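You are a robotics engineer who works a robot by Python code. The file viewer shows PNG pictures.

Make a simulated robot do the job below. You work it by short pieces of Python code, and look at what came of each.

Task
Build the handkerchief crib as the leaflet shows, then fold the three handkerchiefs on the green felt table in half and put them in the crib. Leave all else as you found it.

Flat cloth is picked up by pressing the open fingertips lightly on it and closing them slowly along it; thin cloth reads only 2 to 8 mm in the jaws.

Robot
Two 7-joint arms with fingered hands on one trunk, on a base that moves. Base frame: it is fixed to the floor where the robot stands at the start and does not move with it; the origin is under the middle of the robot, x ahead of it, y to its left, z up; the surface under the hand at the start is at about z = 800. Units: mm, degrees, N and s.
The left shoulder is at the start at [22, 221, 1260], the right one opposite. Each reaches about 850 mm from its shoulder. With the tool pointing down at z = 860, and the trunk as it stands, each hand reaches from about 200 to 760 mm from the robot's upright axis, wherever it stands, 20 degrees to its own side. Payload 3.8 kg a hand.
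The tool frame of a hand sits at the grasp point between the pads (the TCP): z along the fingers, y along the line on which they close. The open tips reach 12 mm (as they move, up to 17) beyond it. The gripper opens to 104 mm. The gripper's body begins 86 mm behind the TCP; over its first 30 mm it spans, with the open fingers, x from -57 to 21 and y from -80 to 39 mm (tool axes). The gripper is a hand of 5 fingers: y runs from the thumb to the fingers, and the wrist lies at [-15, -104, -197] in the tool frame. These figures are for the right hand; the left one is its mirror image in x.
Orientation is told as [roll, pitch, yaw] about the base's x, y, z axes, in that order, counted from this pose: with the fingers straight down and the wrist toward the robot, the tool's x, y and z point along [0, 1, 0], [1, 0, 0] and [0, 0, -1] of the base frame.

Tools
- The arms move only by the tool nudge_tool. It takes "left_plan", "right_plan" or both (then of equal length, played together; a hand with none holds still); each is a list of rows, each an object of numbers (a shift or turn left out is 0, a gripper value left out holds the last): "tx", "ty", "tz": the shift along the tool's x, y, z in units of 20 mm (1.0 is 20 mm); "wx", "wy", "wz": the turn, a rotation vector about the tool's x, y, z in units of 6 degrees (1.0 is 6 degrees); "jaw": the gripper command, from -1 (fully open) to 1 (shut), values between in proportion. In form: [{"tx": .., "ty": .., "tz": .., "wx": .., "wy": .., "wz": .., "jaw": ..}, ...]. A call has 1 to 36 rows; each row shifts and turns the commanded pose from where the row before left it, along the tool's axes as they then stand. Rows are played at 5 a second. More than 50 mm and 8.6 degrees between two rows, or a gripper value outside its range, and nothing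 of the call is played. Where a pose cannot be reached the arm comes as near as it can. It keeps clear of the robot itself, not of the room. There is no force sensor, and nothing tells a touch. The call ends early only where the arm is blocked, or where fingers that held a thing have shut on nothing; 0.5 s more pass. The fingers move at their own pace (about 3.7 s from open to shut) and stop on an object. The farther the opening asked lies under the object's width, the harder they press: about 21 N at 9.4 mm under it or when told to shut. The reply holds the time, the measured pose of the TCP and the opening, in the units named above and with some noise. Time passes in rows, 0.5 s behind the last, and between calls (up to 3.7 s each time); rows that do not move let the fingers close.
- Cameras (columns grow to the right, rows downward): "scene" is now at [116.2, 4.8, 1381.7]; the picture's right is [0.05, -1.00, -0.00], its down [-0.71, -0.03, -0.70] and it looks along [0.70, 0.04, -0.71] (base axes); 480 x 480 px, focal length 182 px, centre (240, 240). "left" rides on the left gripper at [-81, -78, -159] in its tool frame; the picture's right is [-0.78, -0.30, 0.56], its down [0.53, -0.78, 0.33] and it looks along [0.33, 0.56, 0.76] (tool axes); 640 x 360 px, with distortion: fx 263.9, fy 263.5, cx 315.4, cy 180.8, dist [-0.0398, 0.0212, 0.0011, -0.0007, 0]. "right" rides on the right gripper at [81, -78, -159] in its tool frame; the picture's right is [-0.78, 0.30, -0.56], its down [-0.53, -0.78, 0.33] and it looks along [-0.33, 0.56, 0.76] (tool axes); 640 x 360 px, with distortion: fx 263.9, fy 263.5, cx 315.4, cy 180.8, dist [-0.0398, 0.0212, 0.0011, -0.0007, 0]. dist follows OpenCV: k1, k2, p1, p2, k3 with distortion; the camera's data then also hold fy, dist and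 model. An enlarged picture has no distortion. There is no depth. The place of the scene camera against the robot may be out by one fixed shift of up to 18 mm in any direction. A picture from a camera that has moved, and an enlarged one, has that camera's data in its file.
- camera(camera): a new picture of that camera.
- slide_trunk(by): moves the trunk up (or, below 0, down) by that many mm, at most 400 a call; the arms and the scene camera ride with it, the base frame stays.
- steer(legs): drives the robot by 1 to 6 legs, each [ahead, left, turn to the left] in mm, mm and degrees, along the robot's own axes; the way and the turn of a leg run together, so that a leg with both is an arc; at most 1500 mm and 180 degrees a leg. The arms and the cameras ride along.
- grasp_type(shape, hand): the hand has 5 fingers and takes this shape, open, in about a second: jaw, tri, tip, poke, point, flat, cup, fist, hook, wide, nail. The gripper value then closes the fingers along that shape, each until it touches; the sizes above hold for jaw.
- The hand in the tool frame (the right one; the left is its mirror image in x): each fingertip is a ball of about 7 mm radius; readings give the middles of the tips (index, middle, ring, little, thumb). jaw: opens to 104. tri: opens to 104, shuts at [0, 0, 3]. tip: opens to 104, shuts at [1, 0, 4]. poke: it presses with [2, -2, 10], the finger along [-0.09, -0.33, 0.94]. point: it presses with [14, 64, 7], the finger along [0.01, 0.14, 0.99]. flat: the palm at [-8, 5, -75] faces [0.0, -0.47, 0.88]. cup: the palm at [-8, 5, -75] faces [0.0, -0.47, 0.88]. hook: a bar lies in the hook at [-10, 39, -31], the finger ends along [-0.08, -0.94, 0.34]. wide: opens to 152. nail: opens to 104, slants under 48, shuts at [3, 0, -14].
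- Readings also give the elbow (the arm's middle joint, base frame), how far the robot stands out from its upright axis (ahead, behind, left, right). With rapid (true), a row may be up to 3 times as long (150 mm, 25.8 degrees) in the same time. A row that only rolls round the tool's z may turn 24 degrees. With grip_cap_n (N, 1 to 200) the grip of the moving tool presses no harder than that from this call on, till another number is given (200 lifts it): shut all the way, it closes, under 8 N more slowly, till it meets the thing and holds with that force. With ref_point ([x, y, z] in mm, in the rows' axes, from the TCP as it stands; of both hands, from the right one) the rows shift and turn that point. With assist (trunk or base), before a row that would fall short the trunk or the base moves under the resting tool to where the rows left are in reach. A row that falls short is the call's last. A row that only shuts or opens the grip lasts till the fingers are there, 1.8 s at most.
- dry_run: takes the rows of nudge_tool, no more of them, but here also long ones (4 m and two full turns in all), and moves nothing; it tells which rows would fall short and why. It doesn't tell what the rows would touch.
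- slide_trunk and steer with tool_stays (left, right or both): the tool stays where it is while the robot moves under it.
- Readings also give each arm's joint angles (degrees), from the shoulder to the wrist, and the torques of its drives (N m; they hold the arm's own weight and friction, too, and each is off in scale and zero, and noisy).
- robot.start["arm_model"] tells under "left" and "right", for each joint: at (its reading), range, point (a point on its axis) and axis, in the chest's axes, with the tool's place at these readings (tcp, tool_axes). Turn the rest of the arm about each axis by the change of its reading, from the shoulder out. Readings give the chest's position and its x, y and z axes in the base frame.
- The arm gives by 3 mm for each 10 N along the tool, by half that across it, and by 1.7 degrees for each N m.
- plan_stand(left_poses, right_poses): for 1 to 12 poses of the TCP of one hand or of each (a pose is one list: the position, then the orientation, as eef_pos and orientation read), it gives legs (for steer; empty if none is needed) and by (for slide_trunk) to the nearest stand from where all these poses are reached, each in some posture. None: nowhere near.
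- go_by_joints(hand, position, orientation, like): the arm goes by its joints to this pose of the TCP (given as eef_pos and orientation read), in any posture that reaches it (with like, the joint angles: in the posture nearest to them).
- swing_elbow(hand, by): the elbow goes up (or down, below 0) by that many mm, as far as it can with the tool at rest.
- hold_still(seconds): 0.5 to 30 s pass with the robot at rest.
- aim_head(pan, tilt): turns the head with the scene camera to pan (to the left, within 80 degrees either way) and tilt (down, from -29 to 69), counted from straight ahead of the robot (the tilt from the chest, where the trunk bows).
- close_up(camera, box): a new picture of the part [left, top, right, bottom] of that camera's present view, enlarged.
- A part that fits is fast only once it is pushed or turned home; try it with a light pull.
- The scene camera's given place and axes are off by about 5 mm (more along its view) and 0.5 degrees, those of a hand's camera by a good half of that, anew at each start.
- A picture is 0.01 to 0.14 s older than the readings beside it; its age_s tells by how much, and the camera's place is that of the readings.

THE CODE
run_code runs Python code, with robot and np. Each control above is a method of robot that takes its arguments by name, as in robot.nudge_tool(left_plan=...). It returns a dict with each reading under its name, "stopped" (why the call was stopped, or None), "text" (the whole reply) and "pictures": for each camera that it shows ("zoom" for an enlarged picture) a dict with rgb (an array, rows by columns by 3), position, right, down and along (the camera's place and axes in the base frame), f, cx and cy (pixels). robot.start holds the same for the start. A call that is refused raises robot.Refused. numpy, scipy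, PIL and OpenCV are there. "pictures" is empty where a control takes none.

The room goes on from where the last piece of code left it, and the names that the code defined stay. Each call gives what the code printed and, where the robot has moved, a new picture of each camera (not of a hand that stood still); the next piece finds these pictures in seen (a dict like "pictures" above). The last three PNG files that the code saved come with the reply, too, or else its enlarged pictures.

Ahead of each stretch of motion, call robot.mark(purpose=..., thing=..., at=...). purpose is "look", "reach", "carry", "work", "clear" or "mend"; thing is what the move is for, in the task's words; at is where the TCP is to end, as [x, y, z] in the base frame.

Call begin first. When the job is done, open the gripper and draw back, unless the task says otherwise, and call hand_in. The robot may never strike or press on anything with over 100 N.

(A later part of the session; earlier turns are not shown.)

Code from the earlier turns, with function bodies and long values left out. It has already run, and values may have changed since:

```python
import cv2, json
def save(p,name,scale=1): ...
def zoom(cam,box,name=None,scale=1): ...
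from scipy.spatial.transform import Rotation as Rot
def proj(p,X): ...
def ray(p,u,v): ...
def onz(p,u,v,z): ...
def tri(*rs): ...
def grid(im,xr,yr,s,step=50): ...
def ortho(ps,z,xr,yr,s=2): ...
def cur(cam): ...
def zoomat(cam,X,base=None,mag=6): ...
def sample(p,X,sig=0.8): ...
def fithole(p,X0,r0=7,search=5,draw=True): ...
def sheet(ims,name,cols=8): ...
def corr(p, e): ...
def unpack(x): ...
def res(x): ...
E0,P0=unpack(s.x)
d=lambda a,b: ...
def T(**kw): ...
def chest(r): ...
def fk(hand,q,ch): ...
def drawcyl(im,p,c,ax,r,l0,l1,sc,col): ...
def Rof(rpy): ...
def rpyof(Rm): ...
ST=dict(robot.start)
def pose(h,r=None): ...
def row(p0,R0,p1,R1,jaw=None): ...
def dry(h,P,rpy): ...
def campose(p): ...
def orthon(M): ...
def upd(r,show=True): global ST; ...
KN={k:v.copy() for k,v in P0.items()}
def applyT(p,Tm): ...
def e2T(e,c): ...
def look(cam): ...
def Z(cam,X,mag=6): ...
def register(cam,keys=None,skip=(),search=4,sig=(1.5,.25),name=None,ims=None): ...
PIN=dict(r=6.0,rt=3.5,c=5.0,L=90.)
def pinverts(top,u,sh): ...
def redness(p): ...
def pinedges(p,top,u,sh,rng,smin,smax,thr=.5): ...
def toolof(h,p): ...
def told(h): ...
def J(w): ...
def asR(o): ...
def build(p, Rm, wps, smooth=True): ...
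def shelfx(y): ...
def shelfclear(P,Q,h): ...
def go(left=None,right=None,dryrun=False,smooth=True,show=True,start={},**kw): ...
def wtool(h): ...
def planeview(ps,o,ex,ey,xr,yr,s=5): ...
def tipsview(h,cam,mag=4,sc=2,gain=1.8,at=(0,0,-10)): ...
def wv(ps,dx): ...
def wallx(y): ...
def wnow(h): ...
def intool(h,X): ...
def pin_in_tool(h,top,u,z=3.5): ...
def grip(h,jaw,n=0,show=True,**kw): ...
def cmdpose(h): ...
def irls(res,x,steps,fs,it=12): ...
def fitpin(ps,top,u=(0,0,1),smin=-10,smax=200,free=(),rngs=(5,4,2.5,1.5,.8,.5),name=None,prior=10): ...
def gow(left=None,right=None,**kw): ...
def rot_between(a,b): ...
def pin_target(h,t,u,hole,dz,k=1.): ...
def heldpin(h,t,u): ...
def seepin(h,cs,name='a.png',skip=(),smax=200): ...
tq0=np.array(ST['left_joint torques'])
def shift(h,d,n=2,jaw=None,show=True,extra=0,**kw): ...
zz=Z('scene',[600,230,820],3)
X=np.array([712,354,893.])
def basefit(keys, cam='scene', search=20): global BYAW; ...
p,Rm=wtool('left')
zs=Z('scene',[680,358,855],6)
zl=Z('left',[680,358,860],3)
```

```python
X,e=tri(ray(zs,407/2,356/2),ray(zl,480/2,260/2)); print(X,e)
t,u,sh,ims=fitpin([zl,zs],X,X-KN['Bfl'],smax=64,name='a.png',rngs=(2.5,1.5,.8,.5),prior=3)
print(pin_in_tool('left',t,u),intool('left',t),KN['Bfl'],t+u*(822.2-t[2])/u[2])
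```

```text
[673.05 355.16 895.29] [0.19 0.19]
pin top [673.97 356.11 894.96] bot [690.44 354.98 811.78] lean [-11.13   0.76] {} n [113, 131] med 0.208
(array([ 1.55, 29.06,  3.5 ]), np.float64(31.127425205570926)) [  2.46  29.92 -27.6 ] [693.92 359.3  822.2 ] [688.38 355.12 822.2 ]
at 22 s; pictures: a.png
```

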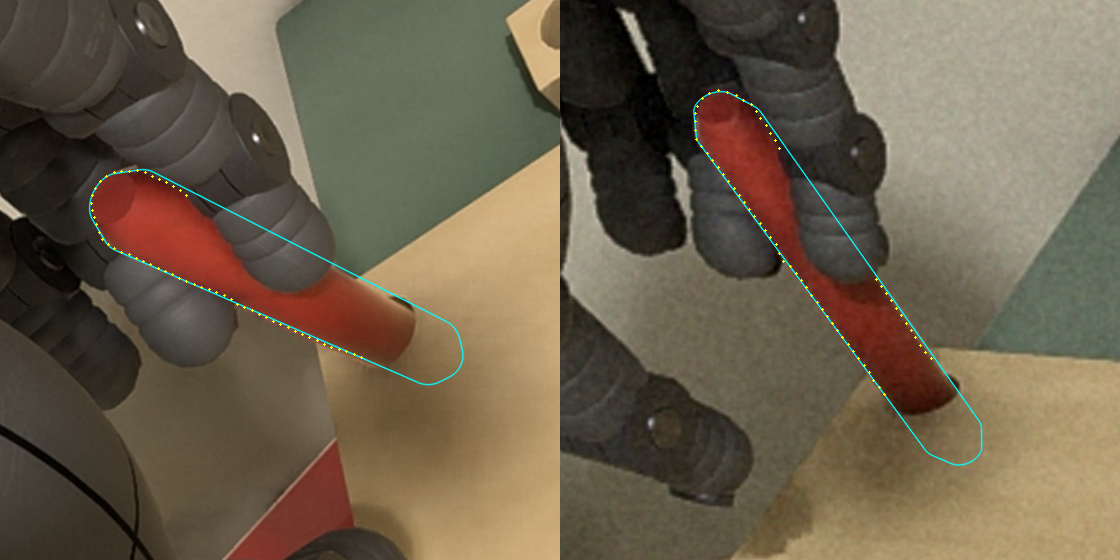

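```python
robot.mark(purpose='mend',thing='first pin, set upright and freed from the fingers',at=[678,358,846])
p,Rm=wnow('left'); t=np.array([673.5,355.6,895.]); u=t-(KN['Bfl']+[-.5,0,0]); u/=np.linalg.norm(u)
pin_pt=t-u*25; D=Rot.from_rotvec(np.radians([0,12,0])).as_matrix()
p1=KN['Bfl']+[0,0,70-25-2]+D@(p-pin_pt); print(p,p1,rpyof(D@Rm))
r=gow(left=[(p1,D@Rm,5)],smooth=False)
look('scene');look('left')
basefit(['Bnl','Bnr','Bfr'],search=8)
p,Rm=wtool('left'); print(p,ST['left_fingertips'],cmdpose('left')[0],told('left')[0])
zs=Z('scene',KN['Bfl']+[0,0,35],6); zl=Z('left',KN['Bfl']+[0,0,40],3)
X=KN['Bfl']+[0,0,71]
t,u,sh,ims=fitpin([zl,zs],X,smax=62,name='a.png',prior=3)
print(pin_in_tool('left',t,u))
```

```text
[650.87 356.44 861.34] [663.35 358.91 861.91] [ 0.85 -0.85 -4.61]
left rows 5 shelf clearance 48.1
t 23.4 stopped None
left [662.7, 355.8, 862.5] [0.6, -0.8, -5.0] w 32.4 q [57.5, 44.0, -26.3, 78.7, 48.4, -71.6, 5.5] elb [242.0, 414.1, 967.9]
right [451.6, -204.6, 918.5] [-0.3, 0.1, 0.1] w 103.7 q [41.3, 54.9, -22.8, 137.4, 45.0, -97.9, 49.2] elb [177.9, -452.8, 960.0]
Bnl [533.62 373.6  822.2 ] 6.47
Bnr [510.35 108.21 822.2 ] 6.52
Bfr [670.87  94.09 822.2 ] 6.45
base yaw -5.0 resid 0.05 {'Bfl': array([694.03, 359.41]), 'Bfr': array([670.82,  94.11]), 'Bnl': array([533.63, 373.59]), 'Bnr': array([510.4, 108.2])}
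[662.73 356.74 863.88] [[-7.2, 22.3, 4.2], [12.0, 21.8, 4.4], [28.6, 22.9, 1.4], [42.2, 25.3, -13.2], [-0.1, -23.6, 3.3]] [661.44 356.71 860.15] [662.46 355.96 862.56]
pin top [689.83 357.62 890.85] bot [712.83 374.13 810.92] lean [-15.54 -11.16] {} n [31, 97] med 0.245
(array([ 9.93, 34.93,  3.5 ]), np.float64(31.63886849698565))
at 23 s; pictures: scene, left, a.png
```

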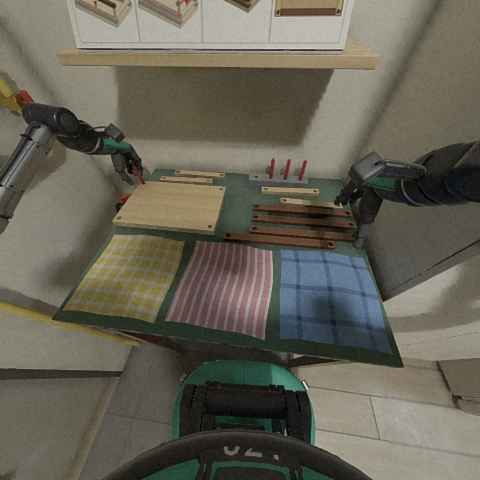

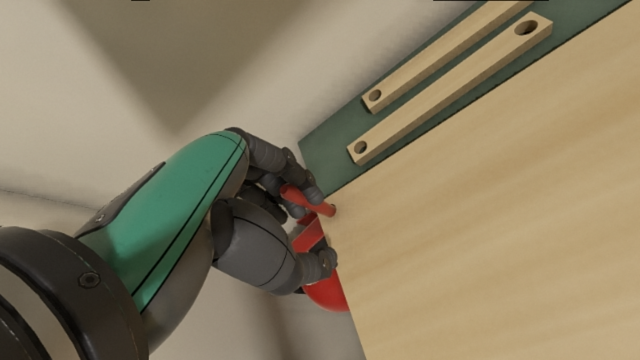

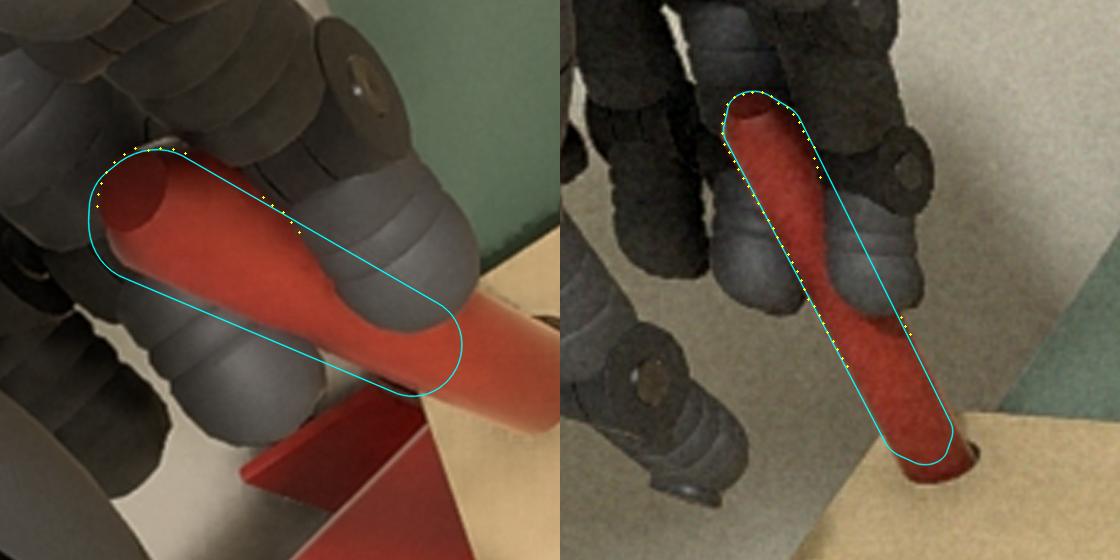

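```python
r=shift('left',[20,-1,-22],7)
look('scene');look('left')
basefit(['Bnl','Bnr','Bfr'],search=12)
p,Rm=wtool('left'); print(p,ST['left_fingertips'],cmdpose('left')[0],told('left')[0],intool('left',KN['Bfl']))
zs=Z('scene',KN['Bfl']+[0,0,35],6); zl=Z('left',KN['Bfl']+[0,0,40],3)
save(np.clip(zs['rgb']*1.5,0,255).astype(np.uint8),'a.png',2);save(np.clip(zl['rgb']*1.4,0,255).astype(np.uint8),'b.png',2)
```

```text
t 25.3 stopped None
left [680.1, 355.1, 858.1] [0.9, -2.2, -4.9] w 31.2 q [59.8, 40.9, -27.3, 72.9, 46.9, -68.6, 3.3] elb [255.0, 402.0, 967.9]
right [448.1, -205.2, 919.4] [-0.2, -0.1, 0.1] w 103.7 q [41.2, 54.9, -22.9, 137.4, 44.9, -97.8, 49.2] elb [177.9, -452.8, 960.0]
Bnl [539.59 378.84 822.2 ] 6.48
Bnr [515.62 110.   822.2 ] 6.49
Bfr [671.44  94.19 822.2 ] 6.34
base yaw -5.78 resid 2.43 {'Bfl': array([700.23, 360.1 ]), 'Bfr': array([673.41,  95.14]), 'Bnl': array([540.05, 376.47]), 'Bnr': array([513.2 , 111.42])}
[680.22 355.8  859.22] [[-7.9, 20.2, 2.6], [11.3, 17.9, 1.0], [28.6, 22.9, 1.4], [42.2, 25.3, -13.2], [-0.1, -23.6, 3.3]] [680.87 355.7  837.76] [679.97 355.   857.89] [ 5.33 18.09 37.86]
at 25 s; pictures: scene, right, left, a.png, b.png
```

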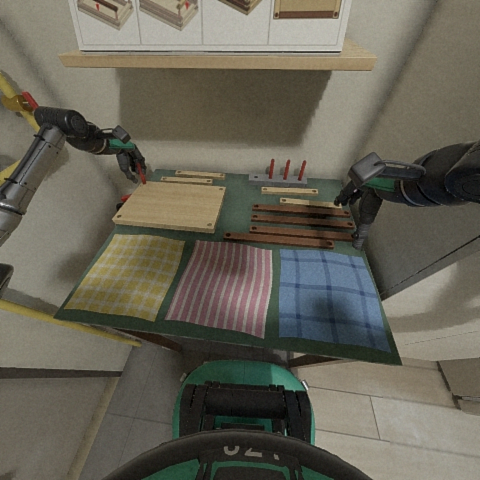

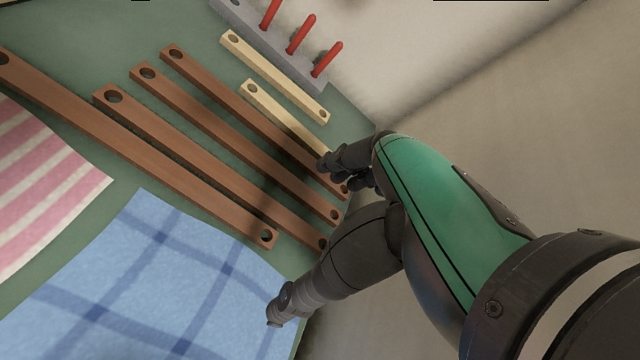

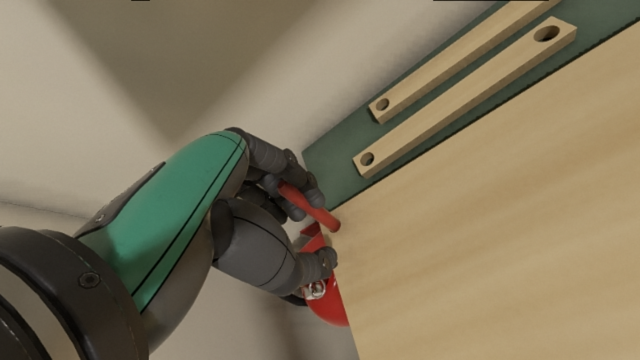

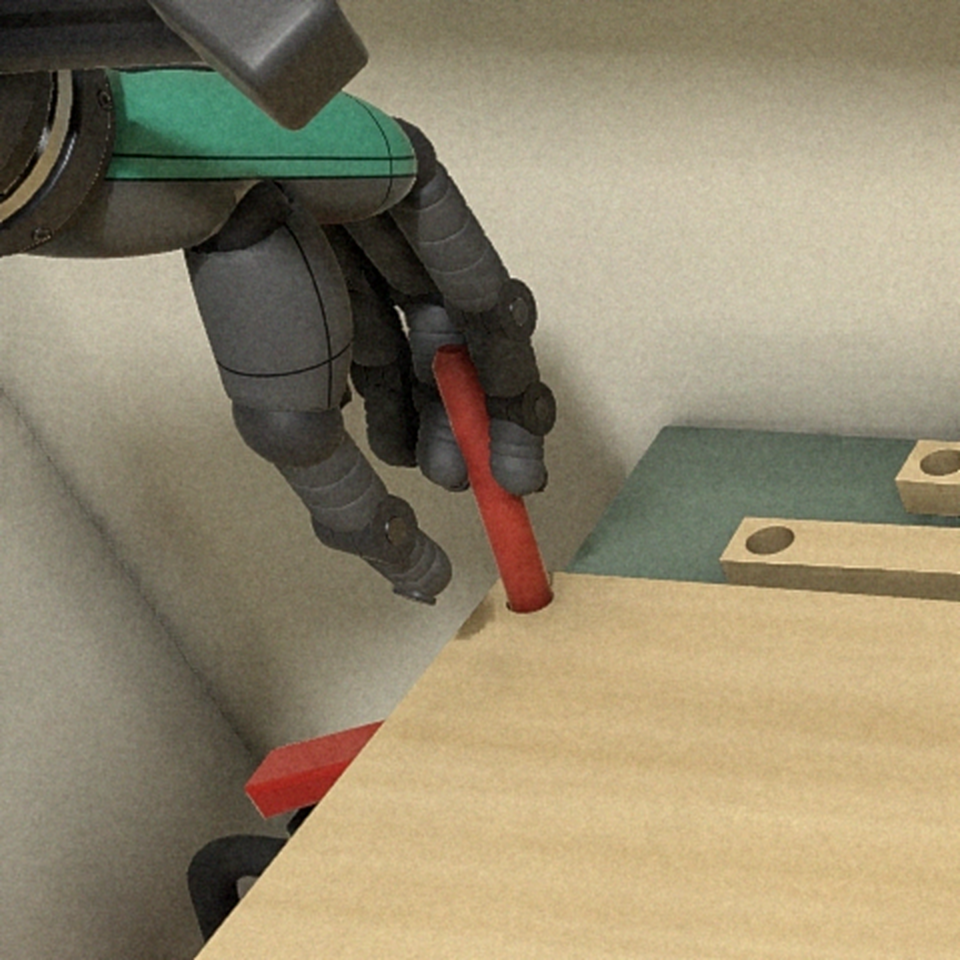

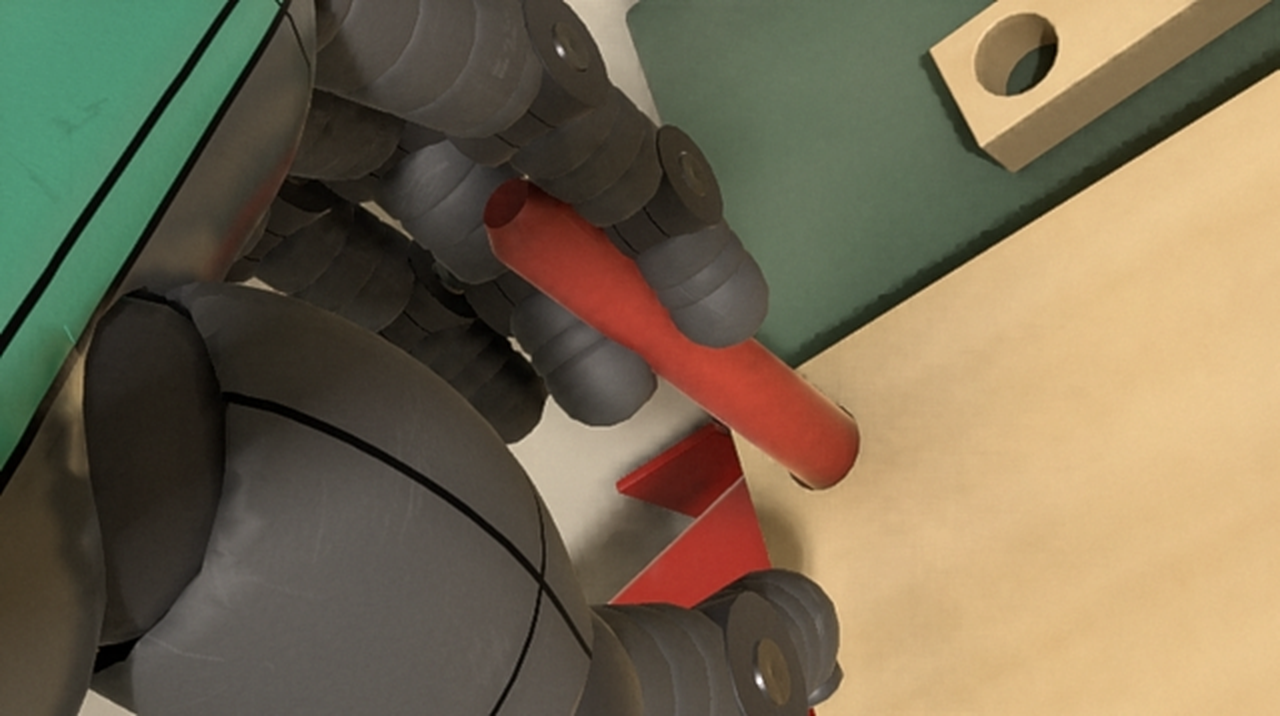

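```python
print(ST['left_joint torques'],np.array(ST['left_joint torques'])-tq0,ST['chest position'],ST['chest axes'])
def force(h,dq):
    p,Rt,pts,axs=fk(h,ST[h+'_joint angles'],chest(ST)); Jv=np.array([np.cross(a,p-q)/1000 for a,q in zip(axs,pts)])
    return np.linalg.lstsq(Jv,dq,rcond=None)[0]
print('force',force('left',np.array(ST['left_joint torques'])-tq0))
r=shift('left',[-1,2,18],3)
register('scene',skip=('Bfl','Bnl','Bnr','Bfr','L2b','S1b')); register('left',skip=('Bfl',))
basefit(['Bnl','Bnr','Bfr'],search=12)
p,Rm=wtool('left'); print(p,ST['left_fingertips'],cmdpose('left')[0],told('left')[0],intool('left',KN['Bfl']),force('left',np.array(ST['left_joint torques'])-tq0))
zs=Z('scene',KN['Bfl']+[0,0,35],6); zl=Z('left',KN['Bfl']+[0,0,40],3)
save(np.clip(zs['rgb']*1.5,0,255).astype(np.uint8),'a.png',2);save(np.clip(zl['rgb']*1.4,0,255).astype(np.uint8),'b.png',2)
```

```text
[-0.19, 1.42, -3.57, -2.89, -0.53, -1.12, -0.24] [-15.33  -3.77  -9.11  -7.68  -0.28  -2.35  -0.16] [22.0, -2.0, 1107.9] [[0.9817, 0.0006, -0.1904], [-0.0002, 1.0, 0.0019], [0.1904, -0.0018, 0.9817]]
force [  6.06  -0.83 -27.87]
t 26.5 stopped None
left [677.9, 358.5, 860.8] [0.8, -0.4, -5.0] w 31.6 q [61.0, 41.0, -27.5, 72.4, 47.4, -71.0, 2.9] elb [258.0, 403.0, 972.0]
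right [450.1, -204.5, 919.8] [-0.3, 0.0, 0.1] w 103.7 q [41.4, 54.8, -22.8, 137.4, 45.0, -97.9, 49.2] elb [179.0, -453.0, 959.8]
scene E [11.04  2.84 -3.89  0.09 -0.4  -0.32] ['L1a', 'L1b', 'L2a', 'L3a', 'L3b', 'L4a', 'L4b', 'S1a', 'S2a', 'S2b', 'S3b', 'S4a', 'S4b'] [0.04 0.05 0.03 0.04 0.03 0.01 0.07 0.02 0.03 0.06 0.03 0.06 0.02]
left E [-0.77  0.93  2.14 -0.13 -0.03  0.35] ['S3b', 'S4a'] [0.   0.01]
Bnl [540.87 377.12 822.2 ] 6.45
Bnr [510.95 112.47 822.2 ] 6.49
Bfr [670.89  94.35 822.2 ] 6.43
base yaw -6.45 resid 0.05 {'Bfl': array([700.84, 358.94]), 'Bfr': array([670.94,  94.31]), 'Bnl': array([540.86, 377.17]), 'Bnr': array([510.92, 112.45])}
[676.55 359.72 862.91] [[-8.7, 26.9, 4.9], [9.6, 25.5, 5.1], [28.6, 22.9, 1.4], [42.2, 25.3, -13.2], [-0.1, -23.6, 3.3]] [680.45 357.82 855.83] [677.7  358.61 860.88] [ 0.66 23.98 40.89] [ 9.21 -1.11 -6.23]
at 26 s; pictures: scene, left, a.png, b.png
```

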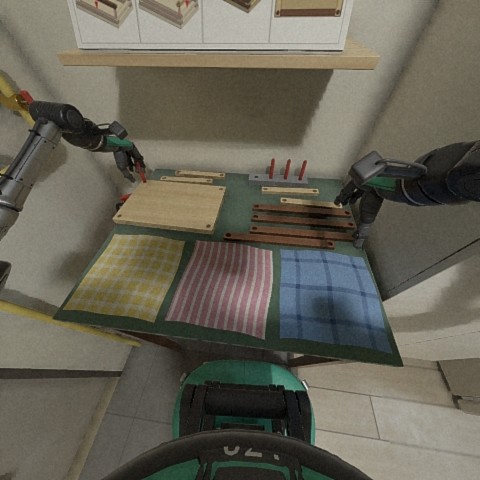

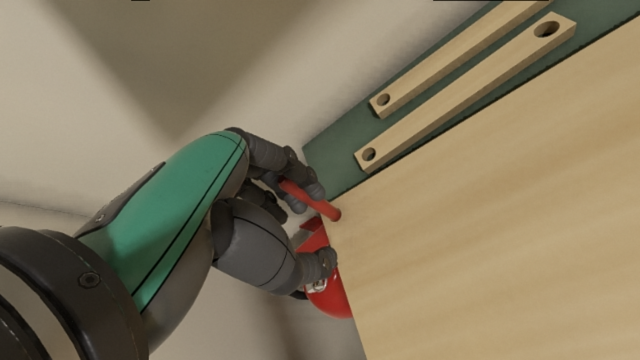

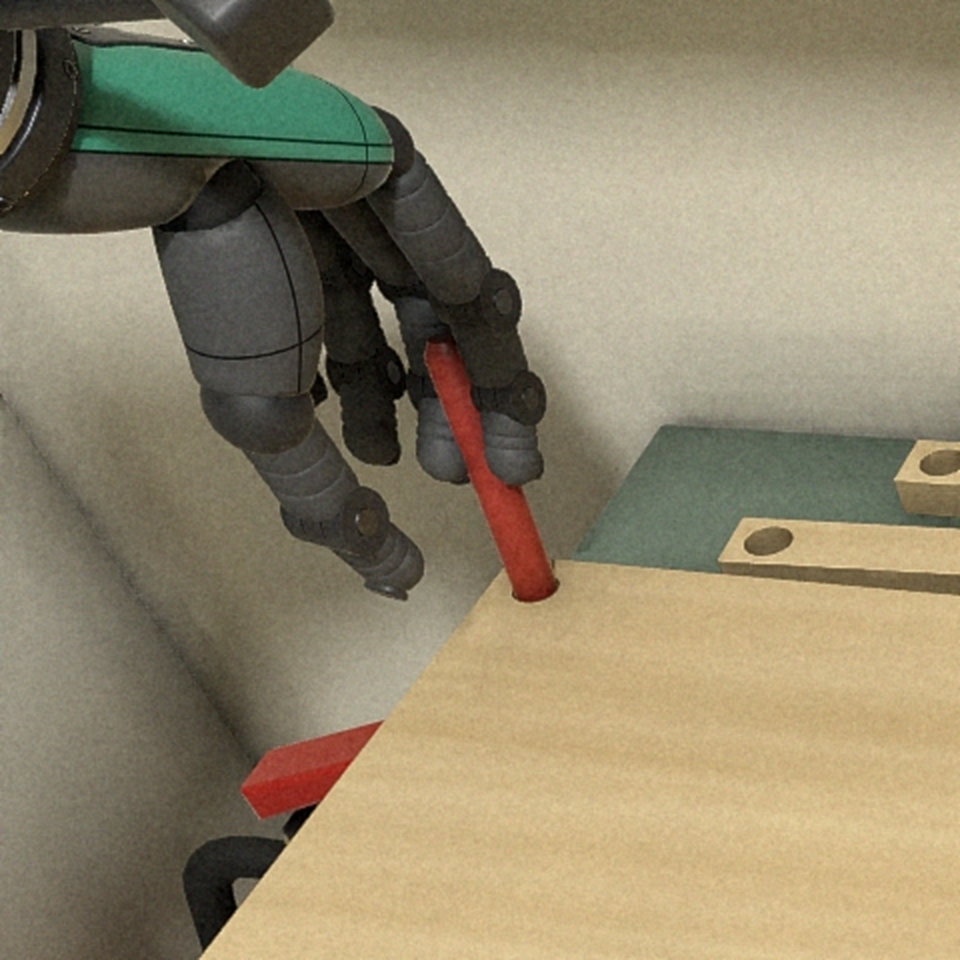

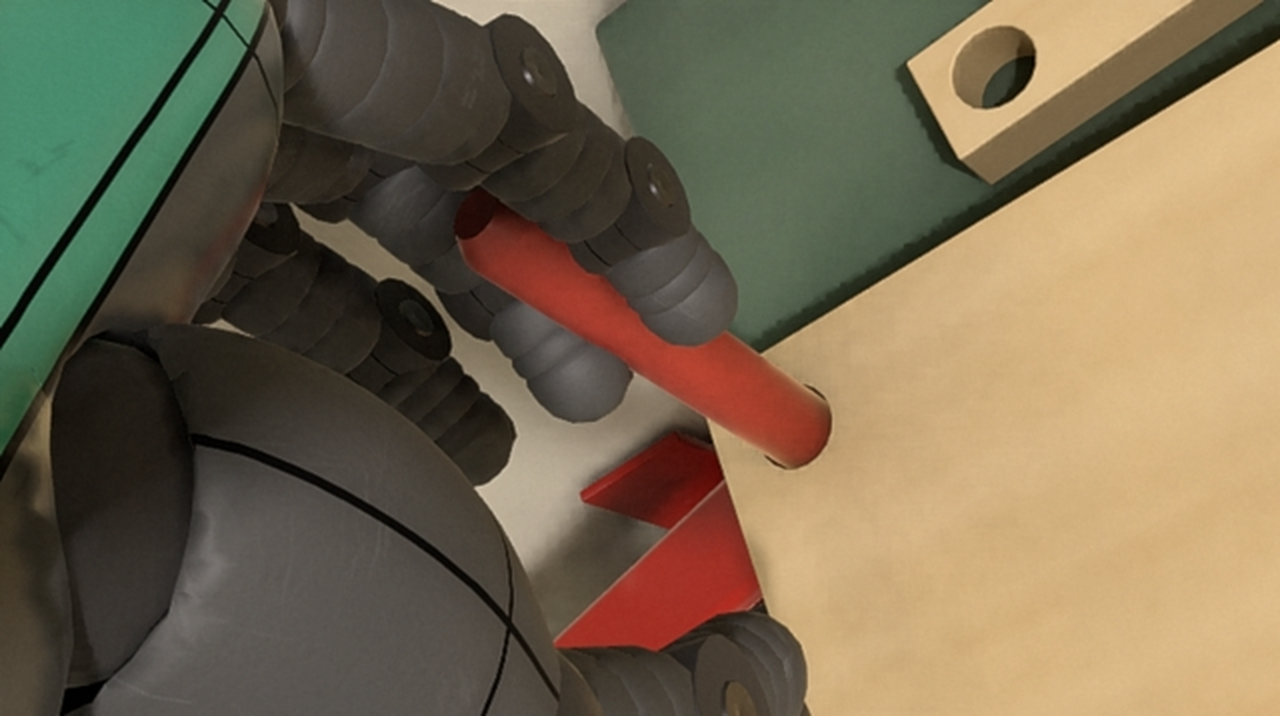

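```python
r=upd(robot.grasp_type(shape='tip',hand='left'))
register('scene',skip=('Bfl','Bnl','Bnr','Bfr','L2b','S1b')); register('left',skip=('Bfl',))
basefit(['Bnl','Bnr','Bfr'],search=16)
p,Rm=wtool('left'); print(p,ST['left_fingertips'],cmdpose('left')[0],told('left')[0],intool('left',KN['Bfl']),force('left',np.array(ST['left_joint torques'])-tq0))
zs=Z('scene',KN['Bfl']+[0,0,35],6); zl=Z('left',KN['Bfl']+[0,0,40],2.5)
save(np.clip(zs['rgb']*1.5,0,255).astype(np.uint8),'a.png',2);save(np.clip(zl['rgb']*1.4,0,255).astype(np.uint8),'b.png',2)
```

```text
t 27.4 stopped None
left [680.3, 358.0, 855.9] [0.9, -0.2, -4.9] w 98.3 q [61.0, 40.8, -27.7, 72.0, 47.1, -70.6, 2.9] elb [258.0, 400.9, 971.0]
right [451.8, -204.1, 919.1] [-0.3, 0.1, 0.1] w 103.7 q [41.4, 54.8, -22.8, 137.4, 45.0, -97.9, 49.2] elb [179.0, -453.0, 959.8]
scene E [11.01  2.97 -3.83  0.08 -0.41 -0.32] ['L1a', 'L1b', 'L2a', 'L3a', 'L3b', 'L4a', 'L4b', 'S1a', 'S2a', 'S2b', 'S3b', 'S4a', 'S4b'] [0.02 0.04 0.02 0.01 0.04 0.03 0.07 0.05 0.02 0.03 0.03 0.03 0.03]
left E [-0.63  1.    2.02 -0.11 -0.04  0.36] ['S3b', 'S4a'] [0. 0.]
Bnl [541.08 377.22 822.2 ] 6.45
Bnr [510.99 112.66 822.2 ] 6.49
Bfr [670.94  94.4  822.2 ] 6.44
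base yaw -6.49 resid 0.09 {'Bfl': array([701.05, 358.97]), 'Bfr': array([670.97,  94.36]), 'Bnl': array([541.08, 377.31]), 'Bnr': array([510.97, 112.61])}
[679.29 359.45 857.99] [[0.1, 58.3, 3.6], [8.8, -2.4, -43.3], [24.4, -8.2, -51.7], [37.0, -8.6, -58.4], [0.0, -58.4, 2.4]] [679.87 358.22 855.57] [680.3  358.23 856.07] [ 0.78 21.57 35.9 ] [ 3.49 -1.62 -0.32]
at 27 s; pictures: scene, left, a.png, b.png
```

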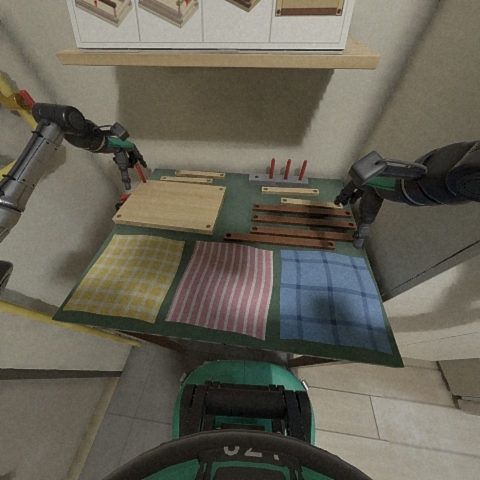

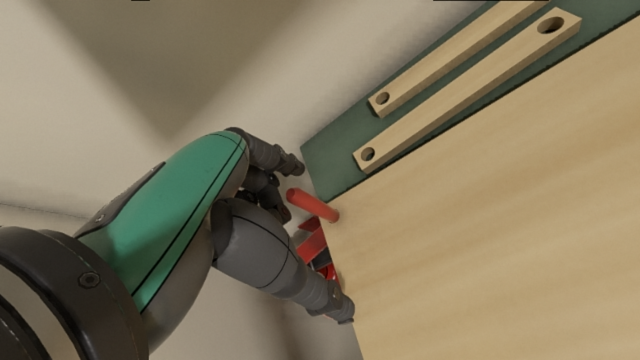

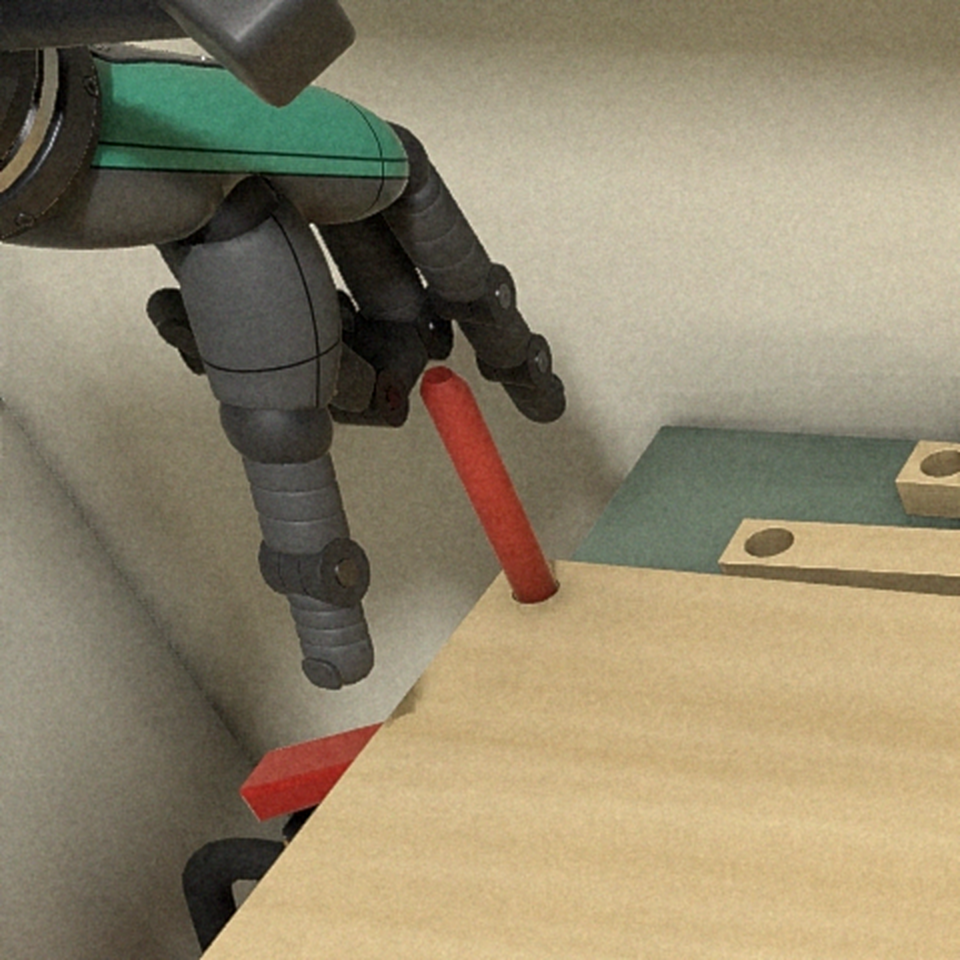

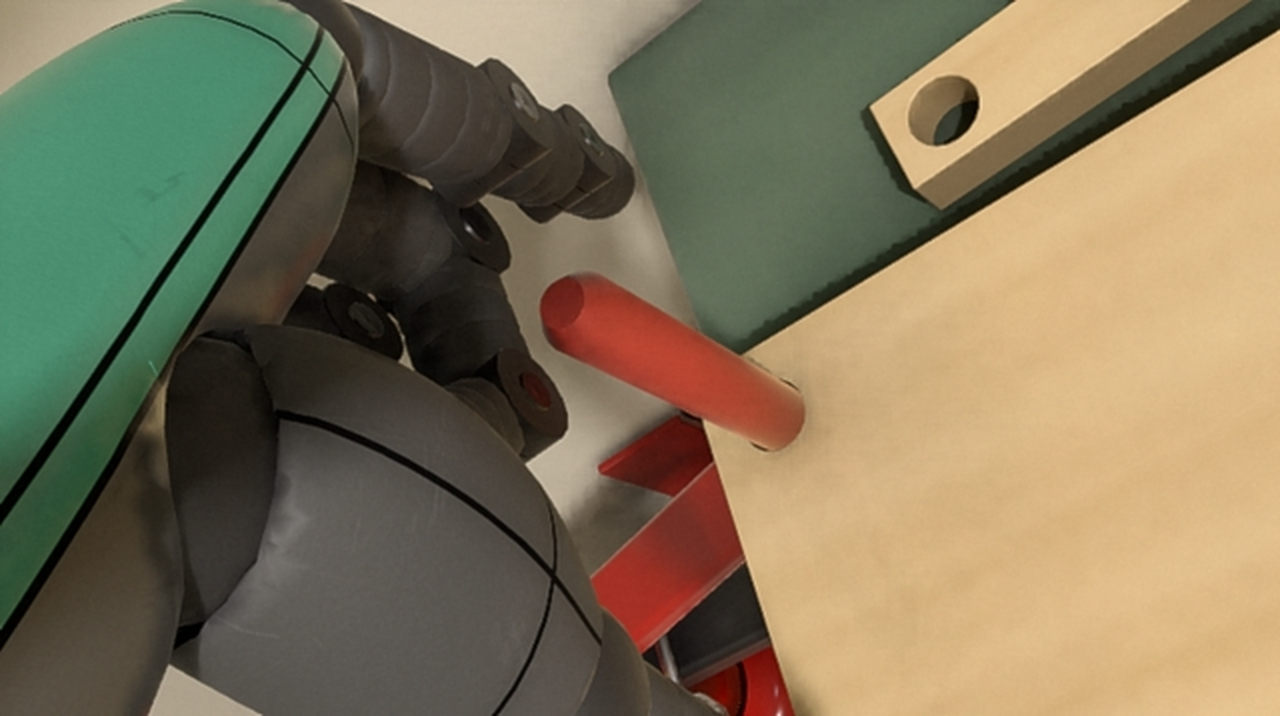

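```python
def fitpin(ps,top,u=(0,0,1),smin=-10,smax=200,free=(),rngs=(5,4,2.5,1.5,.8,.5),name=None,prior=10,through=None,thr=.5):
    top=np.array(top,float); u=np.array(u,float); u/=np.linalg.norm(u); sh=dict(PIN); top0=top.copy(); u0=u[:2]/u[2]
    for rng in rngs:
        ed=[pinedges(p,top,u,sh,rng,smin,smax,thr) for p in ps]
        fr=free if rng<3 else ()
        def un(x):
            s=dict(sh); s.update({k:x[5+i] for i,k in enumerate(fr)}); uu=np.array([x[3],x[4],1.]); return x[:3],uu/np.linalg.norm(uu),s
        def res(x):
            V=pinverts(*un(x)); o=[(x[:3]-top0)/prior*.15,(x[3:5]-u0)*1.5]
            if through is not None: o+=[(x[:2]+x[3:5]*(through[2]-x[2])-through[:2])*.15]*12
            for p,e in zip(ps,ed):
                if len(e): o.append(((e[:,:2]*e[:,2:4]).sum(1)-(proj(p,V)@e[:,2:4].T).max(0))*e[:,4])
            return np.concatenate(o)
        x,rr=irls(res,np.r_[top,u[:2]/u[2],[sh[k] for k in fr]],[.1,.1,.1,.002,.002]+[.1]*len(fr),max(.15,rng/3)); top,u,sh=un(x)
    ims=[]
    for p,e in zip(ps,ed):
        uv=proj(p,pinverts(top,u,sh)); im=np.ascontiguousarray(np.clip(p['rgb']*1.4,0,255).astype(np.uint8)); c=uv.mean(0); hw=max(np.ptp(uv,axis=0))*.75; k=560/(2*hw)
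        im=cv2.warpAffine(im,np.array([[k,0,-k*(c[0]-hw-.5)-.5],[0,k,-k*(c[1]-hw-.5)-.5]]),(560,560),flags=cv2.INTER_CUBIC)
        cv2.polylines(im,[(cv2.convexHull(((uv-c+hw)*k-.5).astype(np.float32))*16).astype(np.int32)],True,(0,255,255),1,cv2.LINE_AA,4)
        for q in e[::2]: cv2.circle(im,tuple(((q[:2]-c+hw)*k).astype(int).tolist()),1,(255,255,0),-1)
        ims.append(im)
    if name: sheet(ims,name)
    print('pin top',top,'bot',top-u*sh['L'],'lean',np.degrees(u[:2]),{k:round(float(sh[k]),2) for k in free},'n',[len(e) for e in ed],'med',np.median(np.abs(rr)).round(3))
    return top,u,sh,ims
X,e=tri(ray(zs,439/2,374/2),ray(zl,564/2,302/2)); print(X,e)
t,u,sh,ims=fitpin([zl,zs],X,X-KN['Bfl'],smax=62,name='a.png',through=KN['Bfl'],thr=.42)
print(intool('left',t))
```

```text
[694.9  351.37 892.08] [0.03 0.03]
pin top [695.72 352.33 891.1 ] bot [700.86 359.63 806.77] lean [-3.47 -4.93] {} n [138, 158] med 0.106
[ -5.36  17.1  -33.11]
at 27 s; pictures: a.png
```

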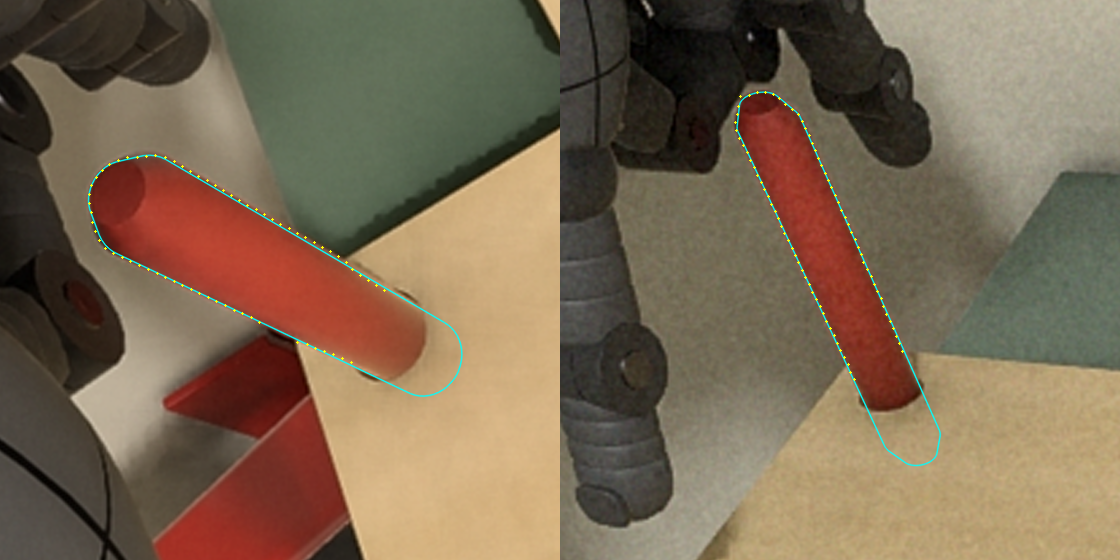

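```python
Rh=Rof([0,6,-5]); tipL=np.array([1.0,59.0,3.6])
p,Rm=wnow('left')
a=np.array([716.5,288,821])-Rh@tipL; print(a)
robot.mark(purpose='mend',thing='base of the crib, drawn clear of the slat behind it',at=list(a-[27,0,0]))
r=gow(left=[(p+[-3,2,29],None,2),(a+[3,22,52],Rof([0,2,-5]),2),(a+[1,0,22],Rh,2),(a,Rh,2),(a+[-27,1,0],Rh,5)])
look('scene');look('left')
for k in('Bnl','Bnr','Bfr','Bfl'): KN[k]=KN[k]+[-27 if k[2]=='l' else -12,0,0]
sheet(basefit(['Bnl','Bnr','Bfr'],search=16),'c.png')
p,Rm=wtool('left'); print(p,ST['left_fingertips'],cmdpose('left')[0],told('left')[0])
zs=Z('scene',KN['Bfl']+[0,-40,20],5); save(np.clip(zs['rgb']*1.5,0,255).astype(np.uint8),'a.png',2)
```

```text
[658.33 292.09 830.75]
left rows 14 shelf clearance 13.1
t 30.7 stopped None
left [633.1, 291.4, 829.7] [-0.1, 5.6, -5.2] w 92.0 q [55.4, 41.3, -31.0, 85.2, 45.6, -77.4, 14.7] elb [244.1, 402.9, 953.1]
right [451.8, -203.8, 918.3] [-0.3, 0.1, 0.1] w 103.7 q [41.4, 54.8, -22.8, 137.4, 45.1, -98.0, 49.2] elb [179.0, -453.0, 959.8]
Bnl [505.08 363.04 822.2 ] 6.77
Bnr [510.95 112.61 822.2 ] 6.46
Bfr [670.94  94.46 822.2 ] 6.47
base yaw -6.46 resid 0.01 {'Bfl': array([700.88, 359.08]), 'Bfr': array([670.95,  94.46]), 'Bnl': array([540.9 , 377.33]), 'Bnr': array([510.94, 112.61])}
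[632.09 292.75 831.99] [[0.3, 60.7, 1.1], [8.6, -3.9, -46.7], [25.5, -7.6, -54.7], [36.2, -9.5, -61.0], [0.5, -59.9, 0.7]] [630.6  290.96 827.84] [633.72 291.55 831.53]
at 34 s; pictures: scene, left, c.png, a.png
```

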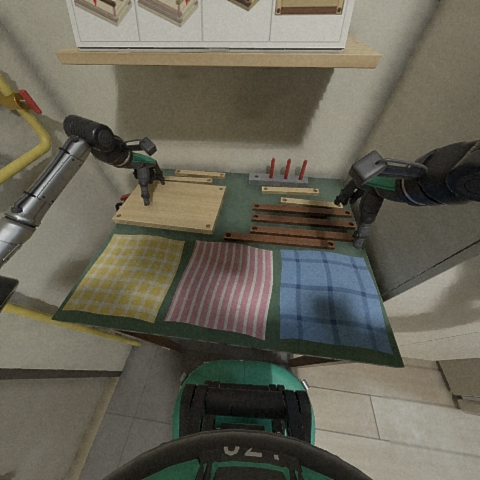

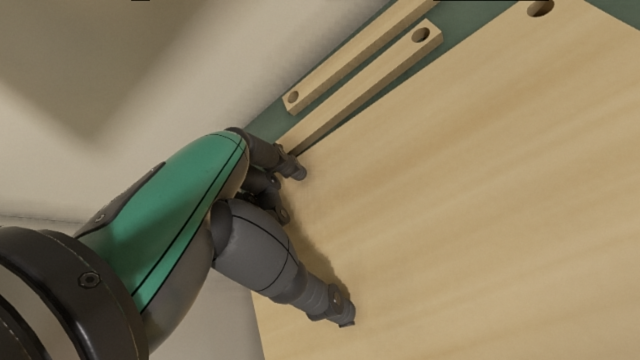

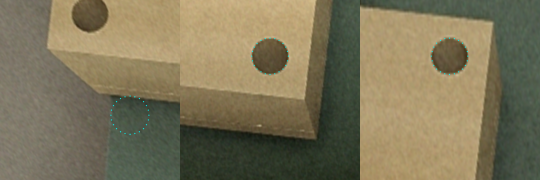

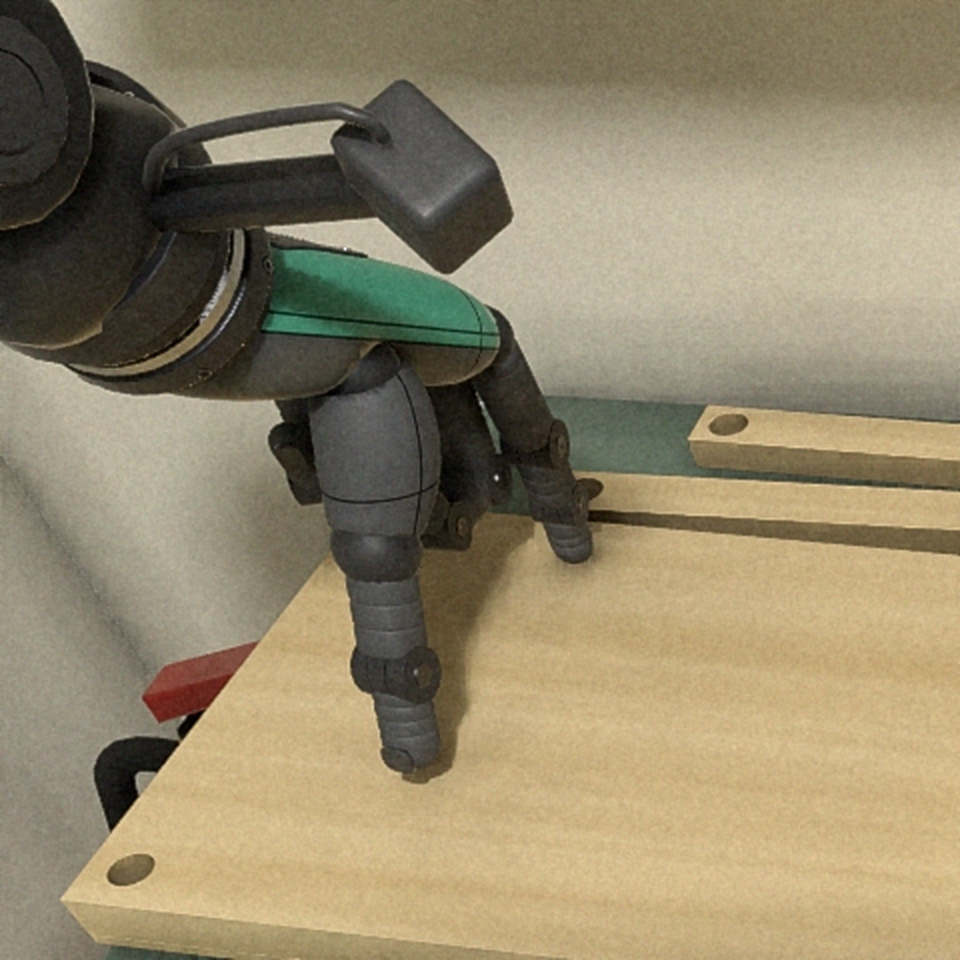

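```python
Rh=Rof([0,10,-5]); tipL=np.array([1.0,58.8,3.6])
p,Rm=wnow('left'); pc,Rc=cmdpose('left'); pt,Rt=told('left'); dc=pc-pt; print(dc)
a=np.array([714.3,286,815])-Rh@tipL; print(a)
# rows start from the commanded pose, which lies dc off the measured one
r=gow(left=[(p+[4,0,5]-dc,None,1),(a+[-2,0,15]-dc,Rh,2),(a+[0,0,8]-dc,Rh,1),(a-dc,Rh,2)])
register('left',skip=('Bfl','Bnl','Bnr'))
p,Rm=wtool('left'); print(p,p+Rm@tipL,ST['left_fingertips'],cmdpose('left')[0],told('left')[0])
look('scene');zs=Z('scene',[710,286,830],6); save(np.clip(zs['rgb']*1.5,0,255).astype(np.uint8),'a.png',2)
zl=Z('left',[710,286,830],4); save(np.clip(zl['rgb']*1.4,0,255).astype(np.uint8),'b.png',2)
```

```text
[-3.1  -0.6  -3.69]
[657.15 290.   828.76]
left rows 7 shelf clearance 31.8
t 39.5 stopped None
left [660.2, 289.7, 826.9] [0.4, 10.7, -5.2] w 94.8 q [64.2, 34.4, -34.3, 70.9, 44.7, -80.2, 9.7] elb [280.0, 372.0, 968.0]
right [451.9, -203.7, 918.4] [-0.3, 0.1, 0.1] w 103.7 q [41.5, 54.8, -22.7, 137.5, 45.1, -98.0, 49.2] elb [179.0, -453.0, 959.8]
left E [-0.95  0.98  2.91  0.06  0.    0.46] ['Bfr', 'S3b', 'S4a'] [0.02 0.04 0.02]
[658.67 291.38 830.03] [715.69 287.71 815.64] [[-0.1, 53.6, 4.2], [8.6, -3.9, -46.7], [25.5, -7.6, -54.7], [36.2, -9.5, -61.0], [0.5, -59.9, 0.7]] [660.75 289.3  827.38] [659.92 289.96 826.93]
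at 40 s; pictures: scene, left, a.png, b.png
```

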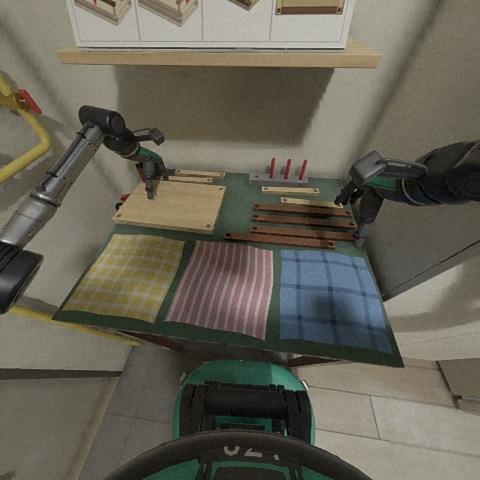

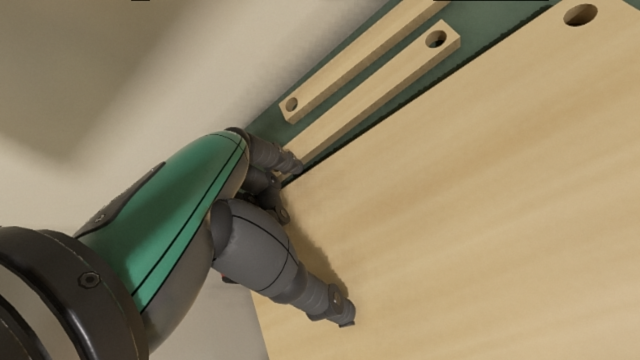

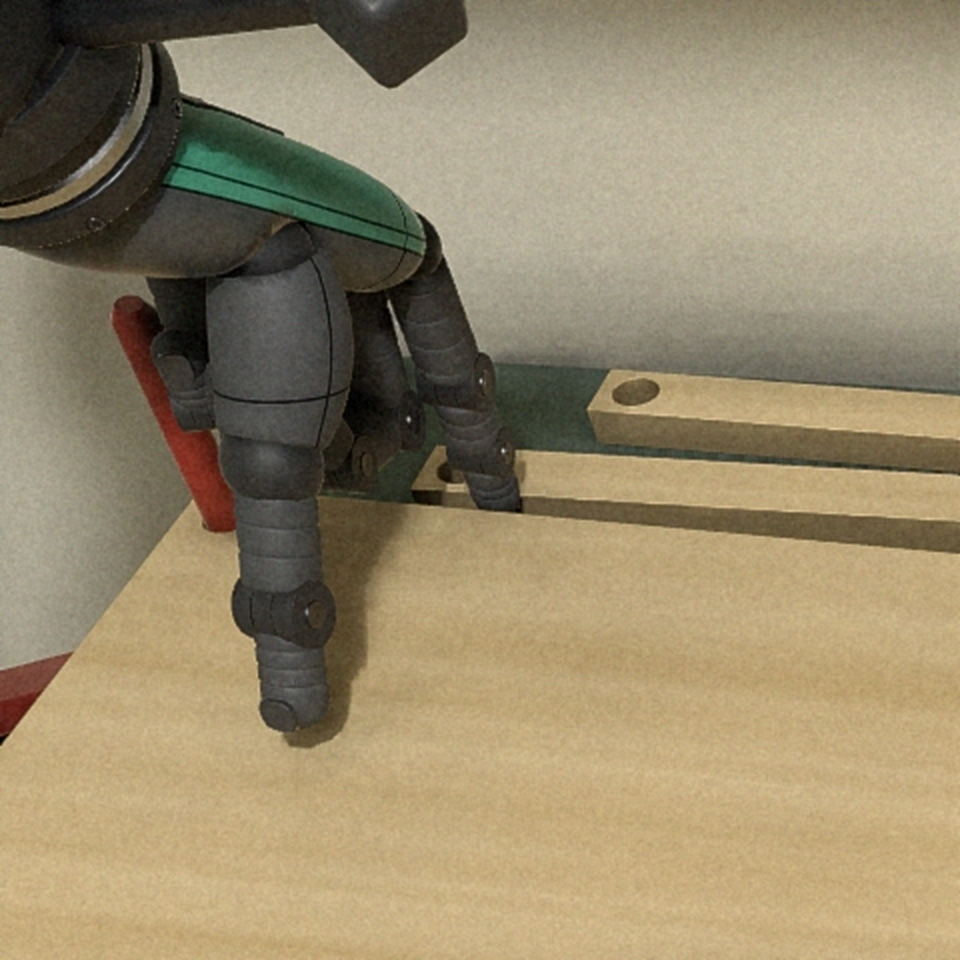

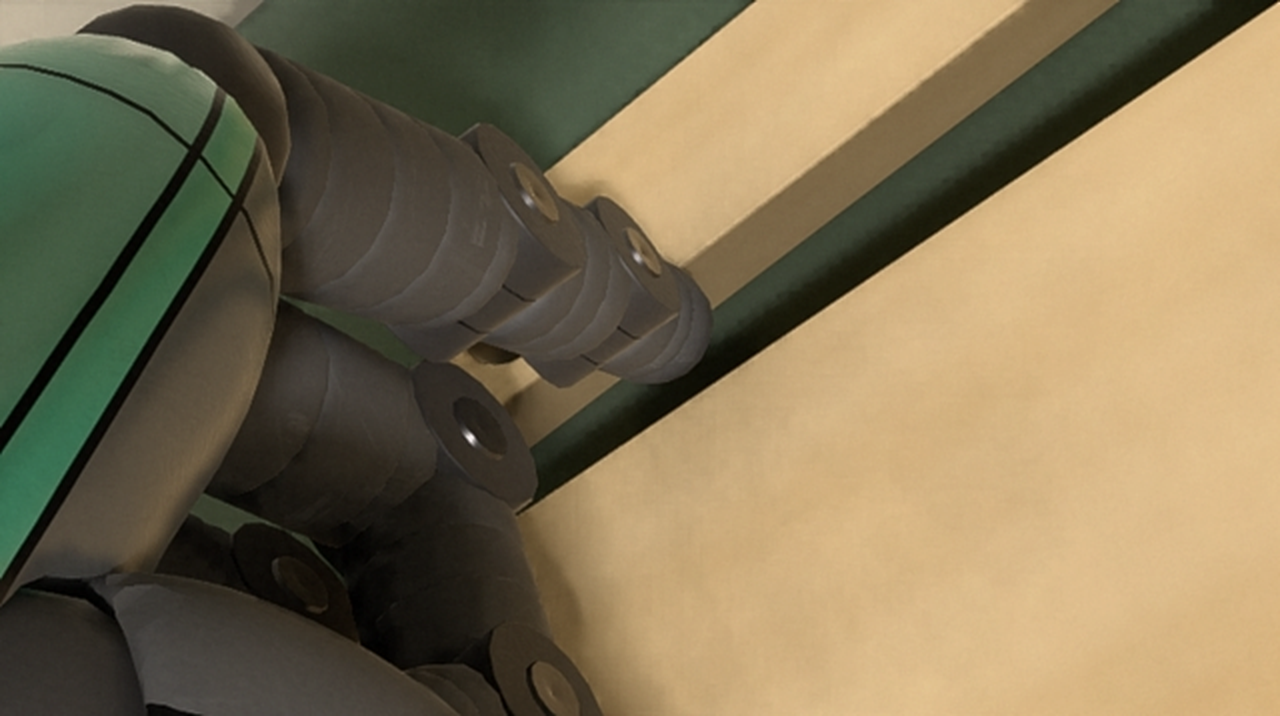

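```python
r=shift('left',[-30,1,-1],6)
look('scene');look('left')
for k in('Bnl','Bfl'): KN[k]=KN[k]+[-24,-5,0]
for k in('Bnr','Bfr'): KN[k]=KN[k]+[-10,-3,0]
sheet(basefit(['Bnl','Bnr','Bfr'],search=20),'c.png')
p,Rm=wtool('left'); print(p,ST['left_fingertips'],cmdpose('left')[0],told('left')[0])
zs=Z('scene',KN['Bfl']+[-40,-80,0],4); save(np.clip(zs['rgb']*1.4,0,255).astype(np.uint8),'a.png',2)
```

```text
t 42.2 stopped None
left [631.0, 290.9, 825.9] [0.4, 10.5, -4.9] w 89.7 q [58.6, 39.0, -32.4, 81.0, 45.6, -82.0, 13.5] elb [257.2, 393.1, 956.9]
right [452.3, -203.5, 918.1] [-0.4, 0.2, 0.1] w 103.7 q [41.4, 54.8, -22.7, 137.5, 45.1, -98.0, 49.2] elb [179.0, -453.0, 959.8]
Bnl [506.93 368.21 822.2 ] 6.48
Bnr [495.22 102.18 822.2 ] 6.47
Bfr [656.    95.09 822.2 ] 6.46
base yaw -2.52 resid 0.09 {'Bfl': array([667.76, 361.08]), 'Bfr': array([656.07,  95.03]), 'Bnl': array([506.9, 368.3]), 'Bnr': array([495.19, 102.15])}
[629.79 292.41 830.16] [[0.0, 55.8, 2.6], [8.6, -3.9, -46.7], [25.5, -7.6, -54.7], [36.2, -9.5, -61.0], [0.5, -59.9, 0.7]] [628.66 290.52 825.95] [630.88 291.11 826.47]
at 47 s; pictures: scene, left, c.png, a.png
```

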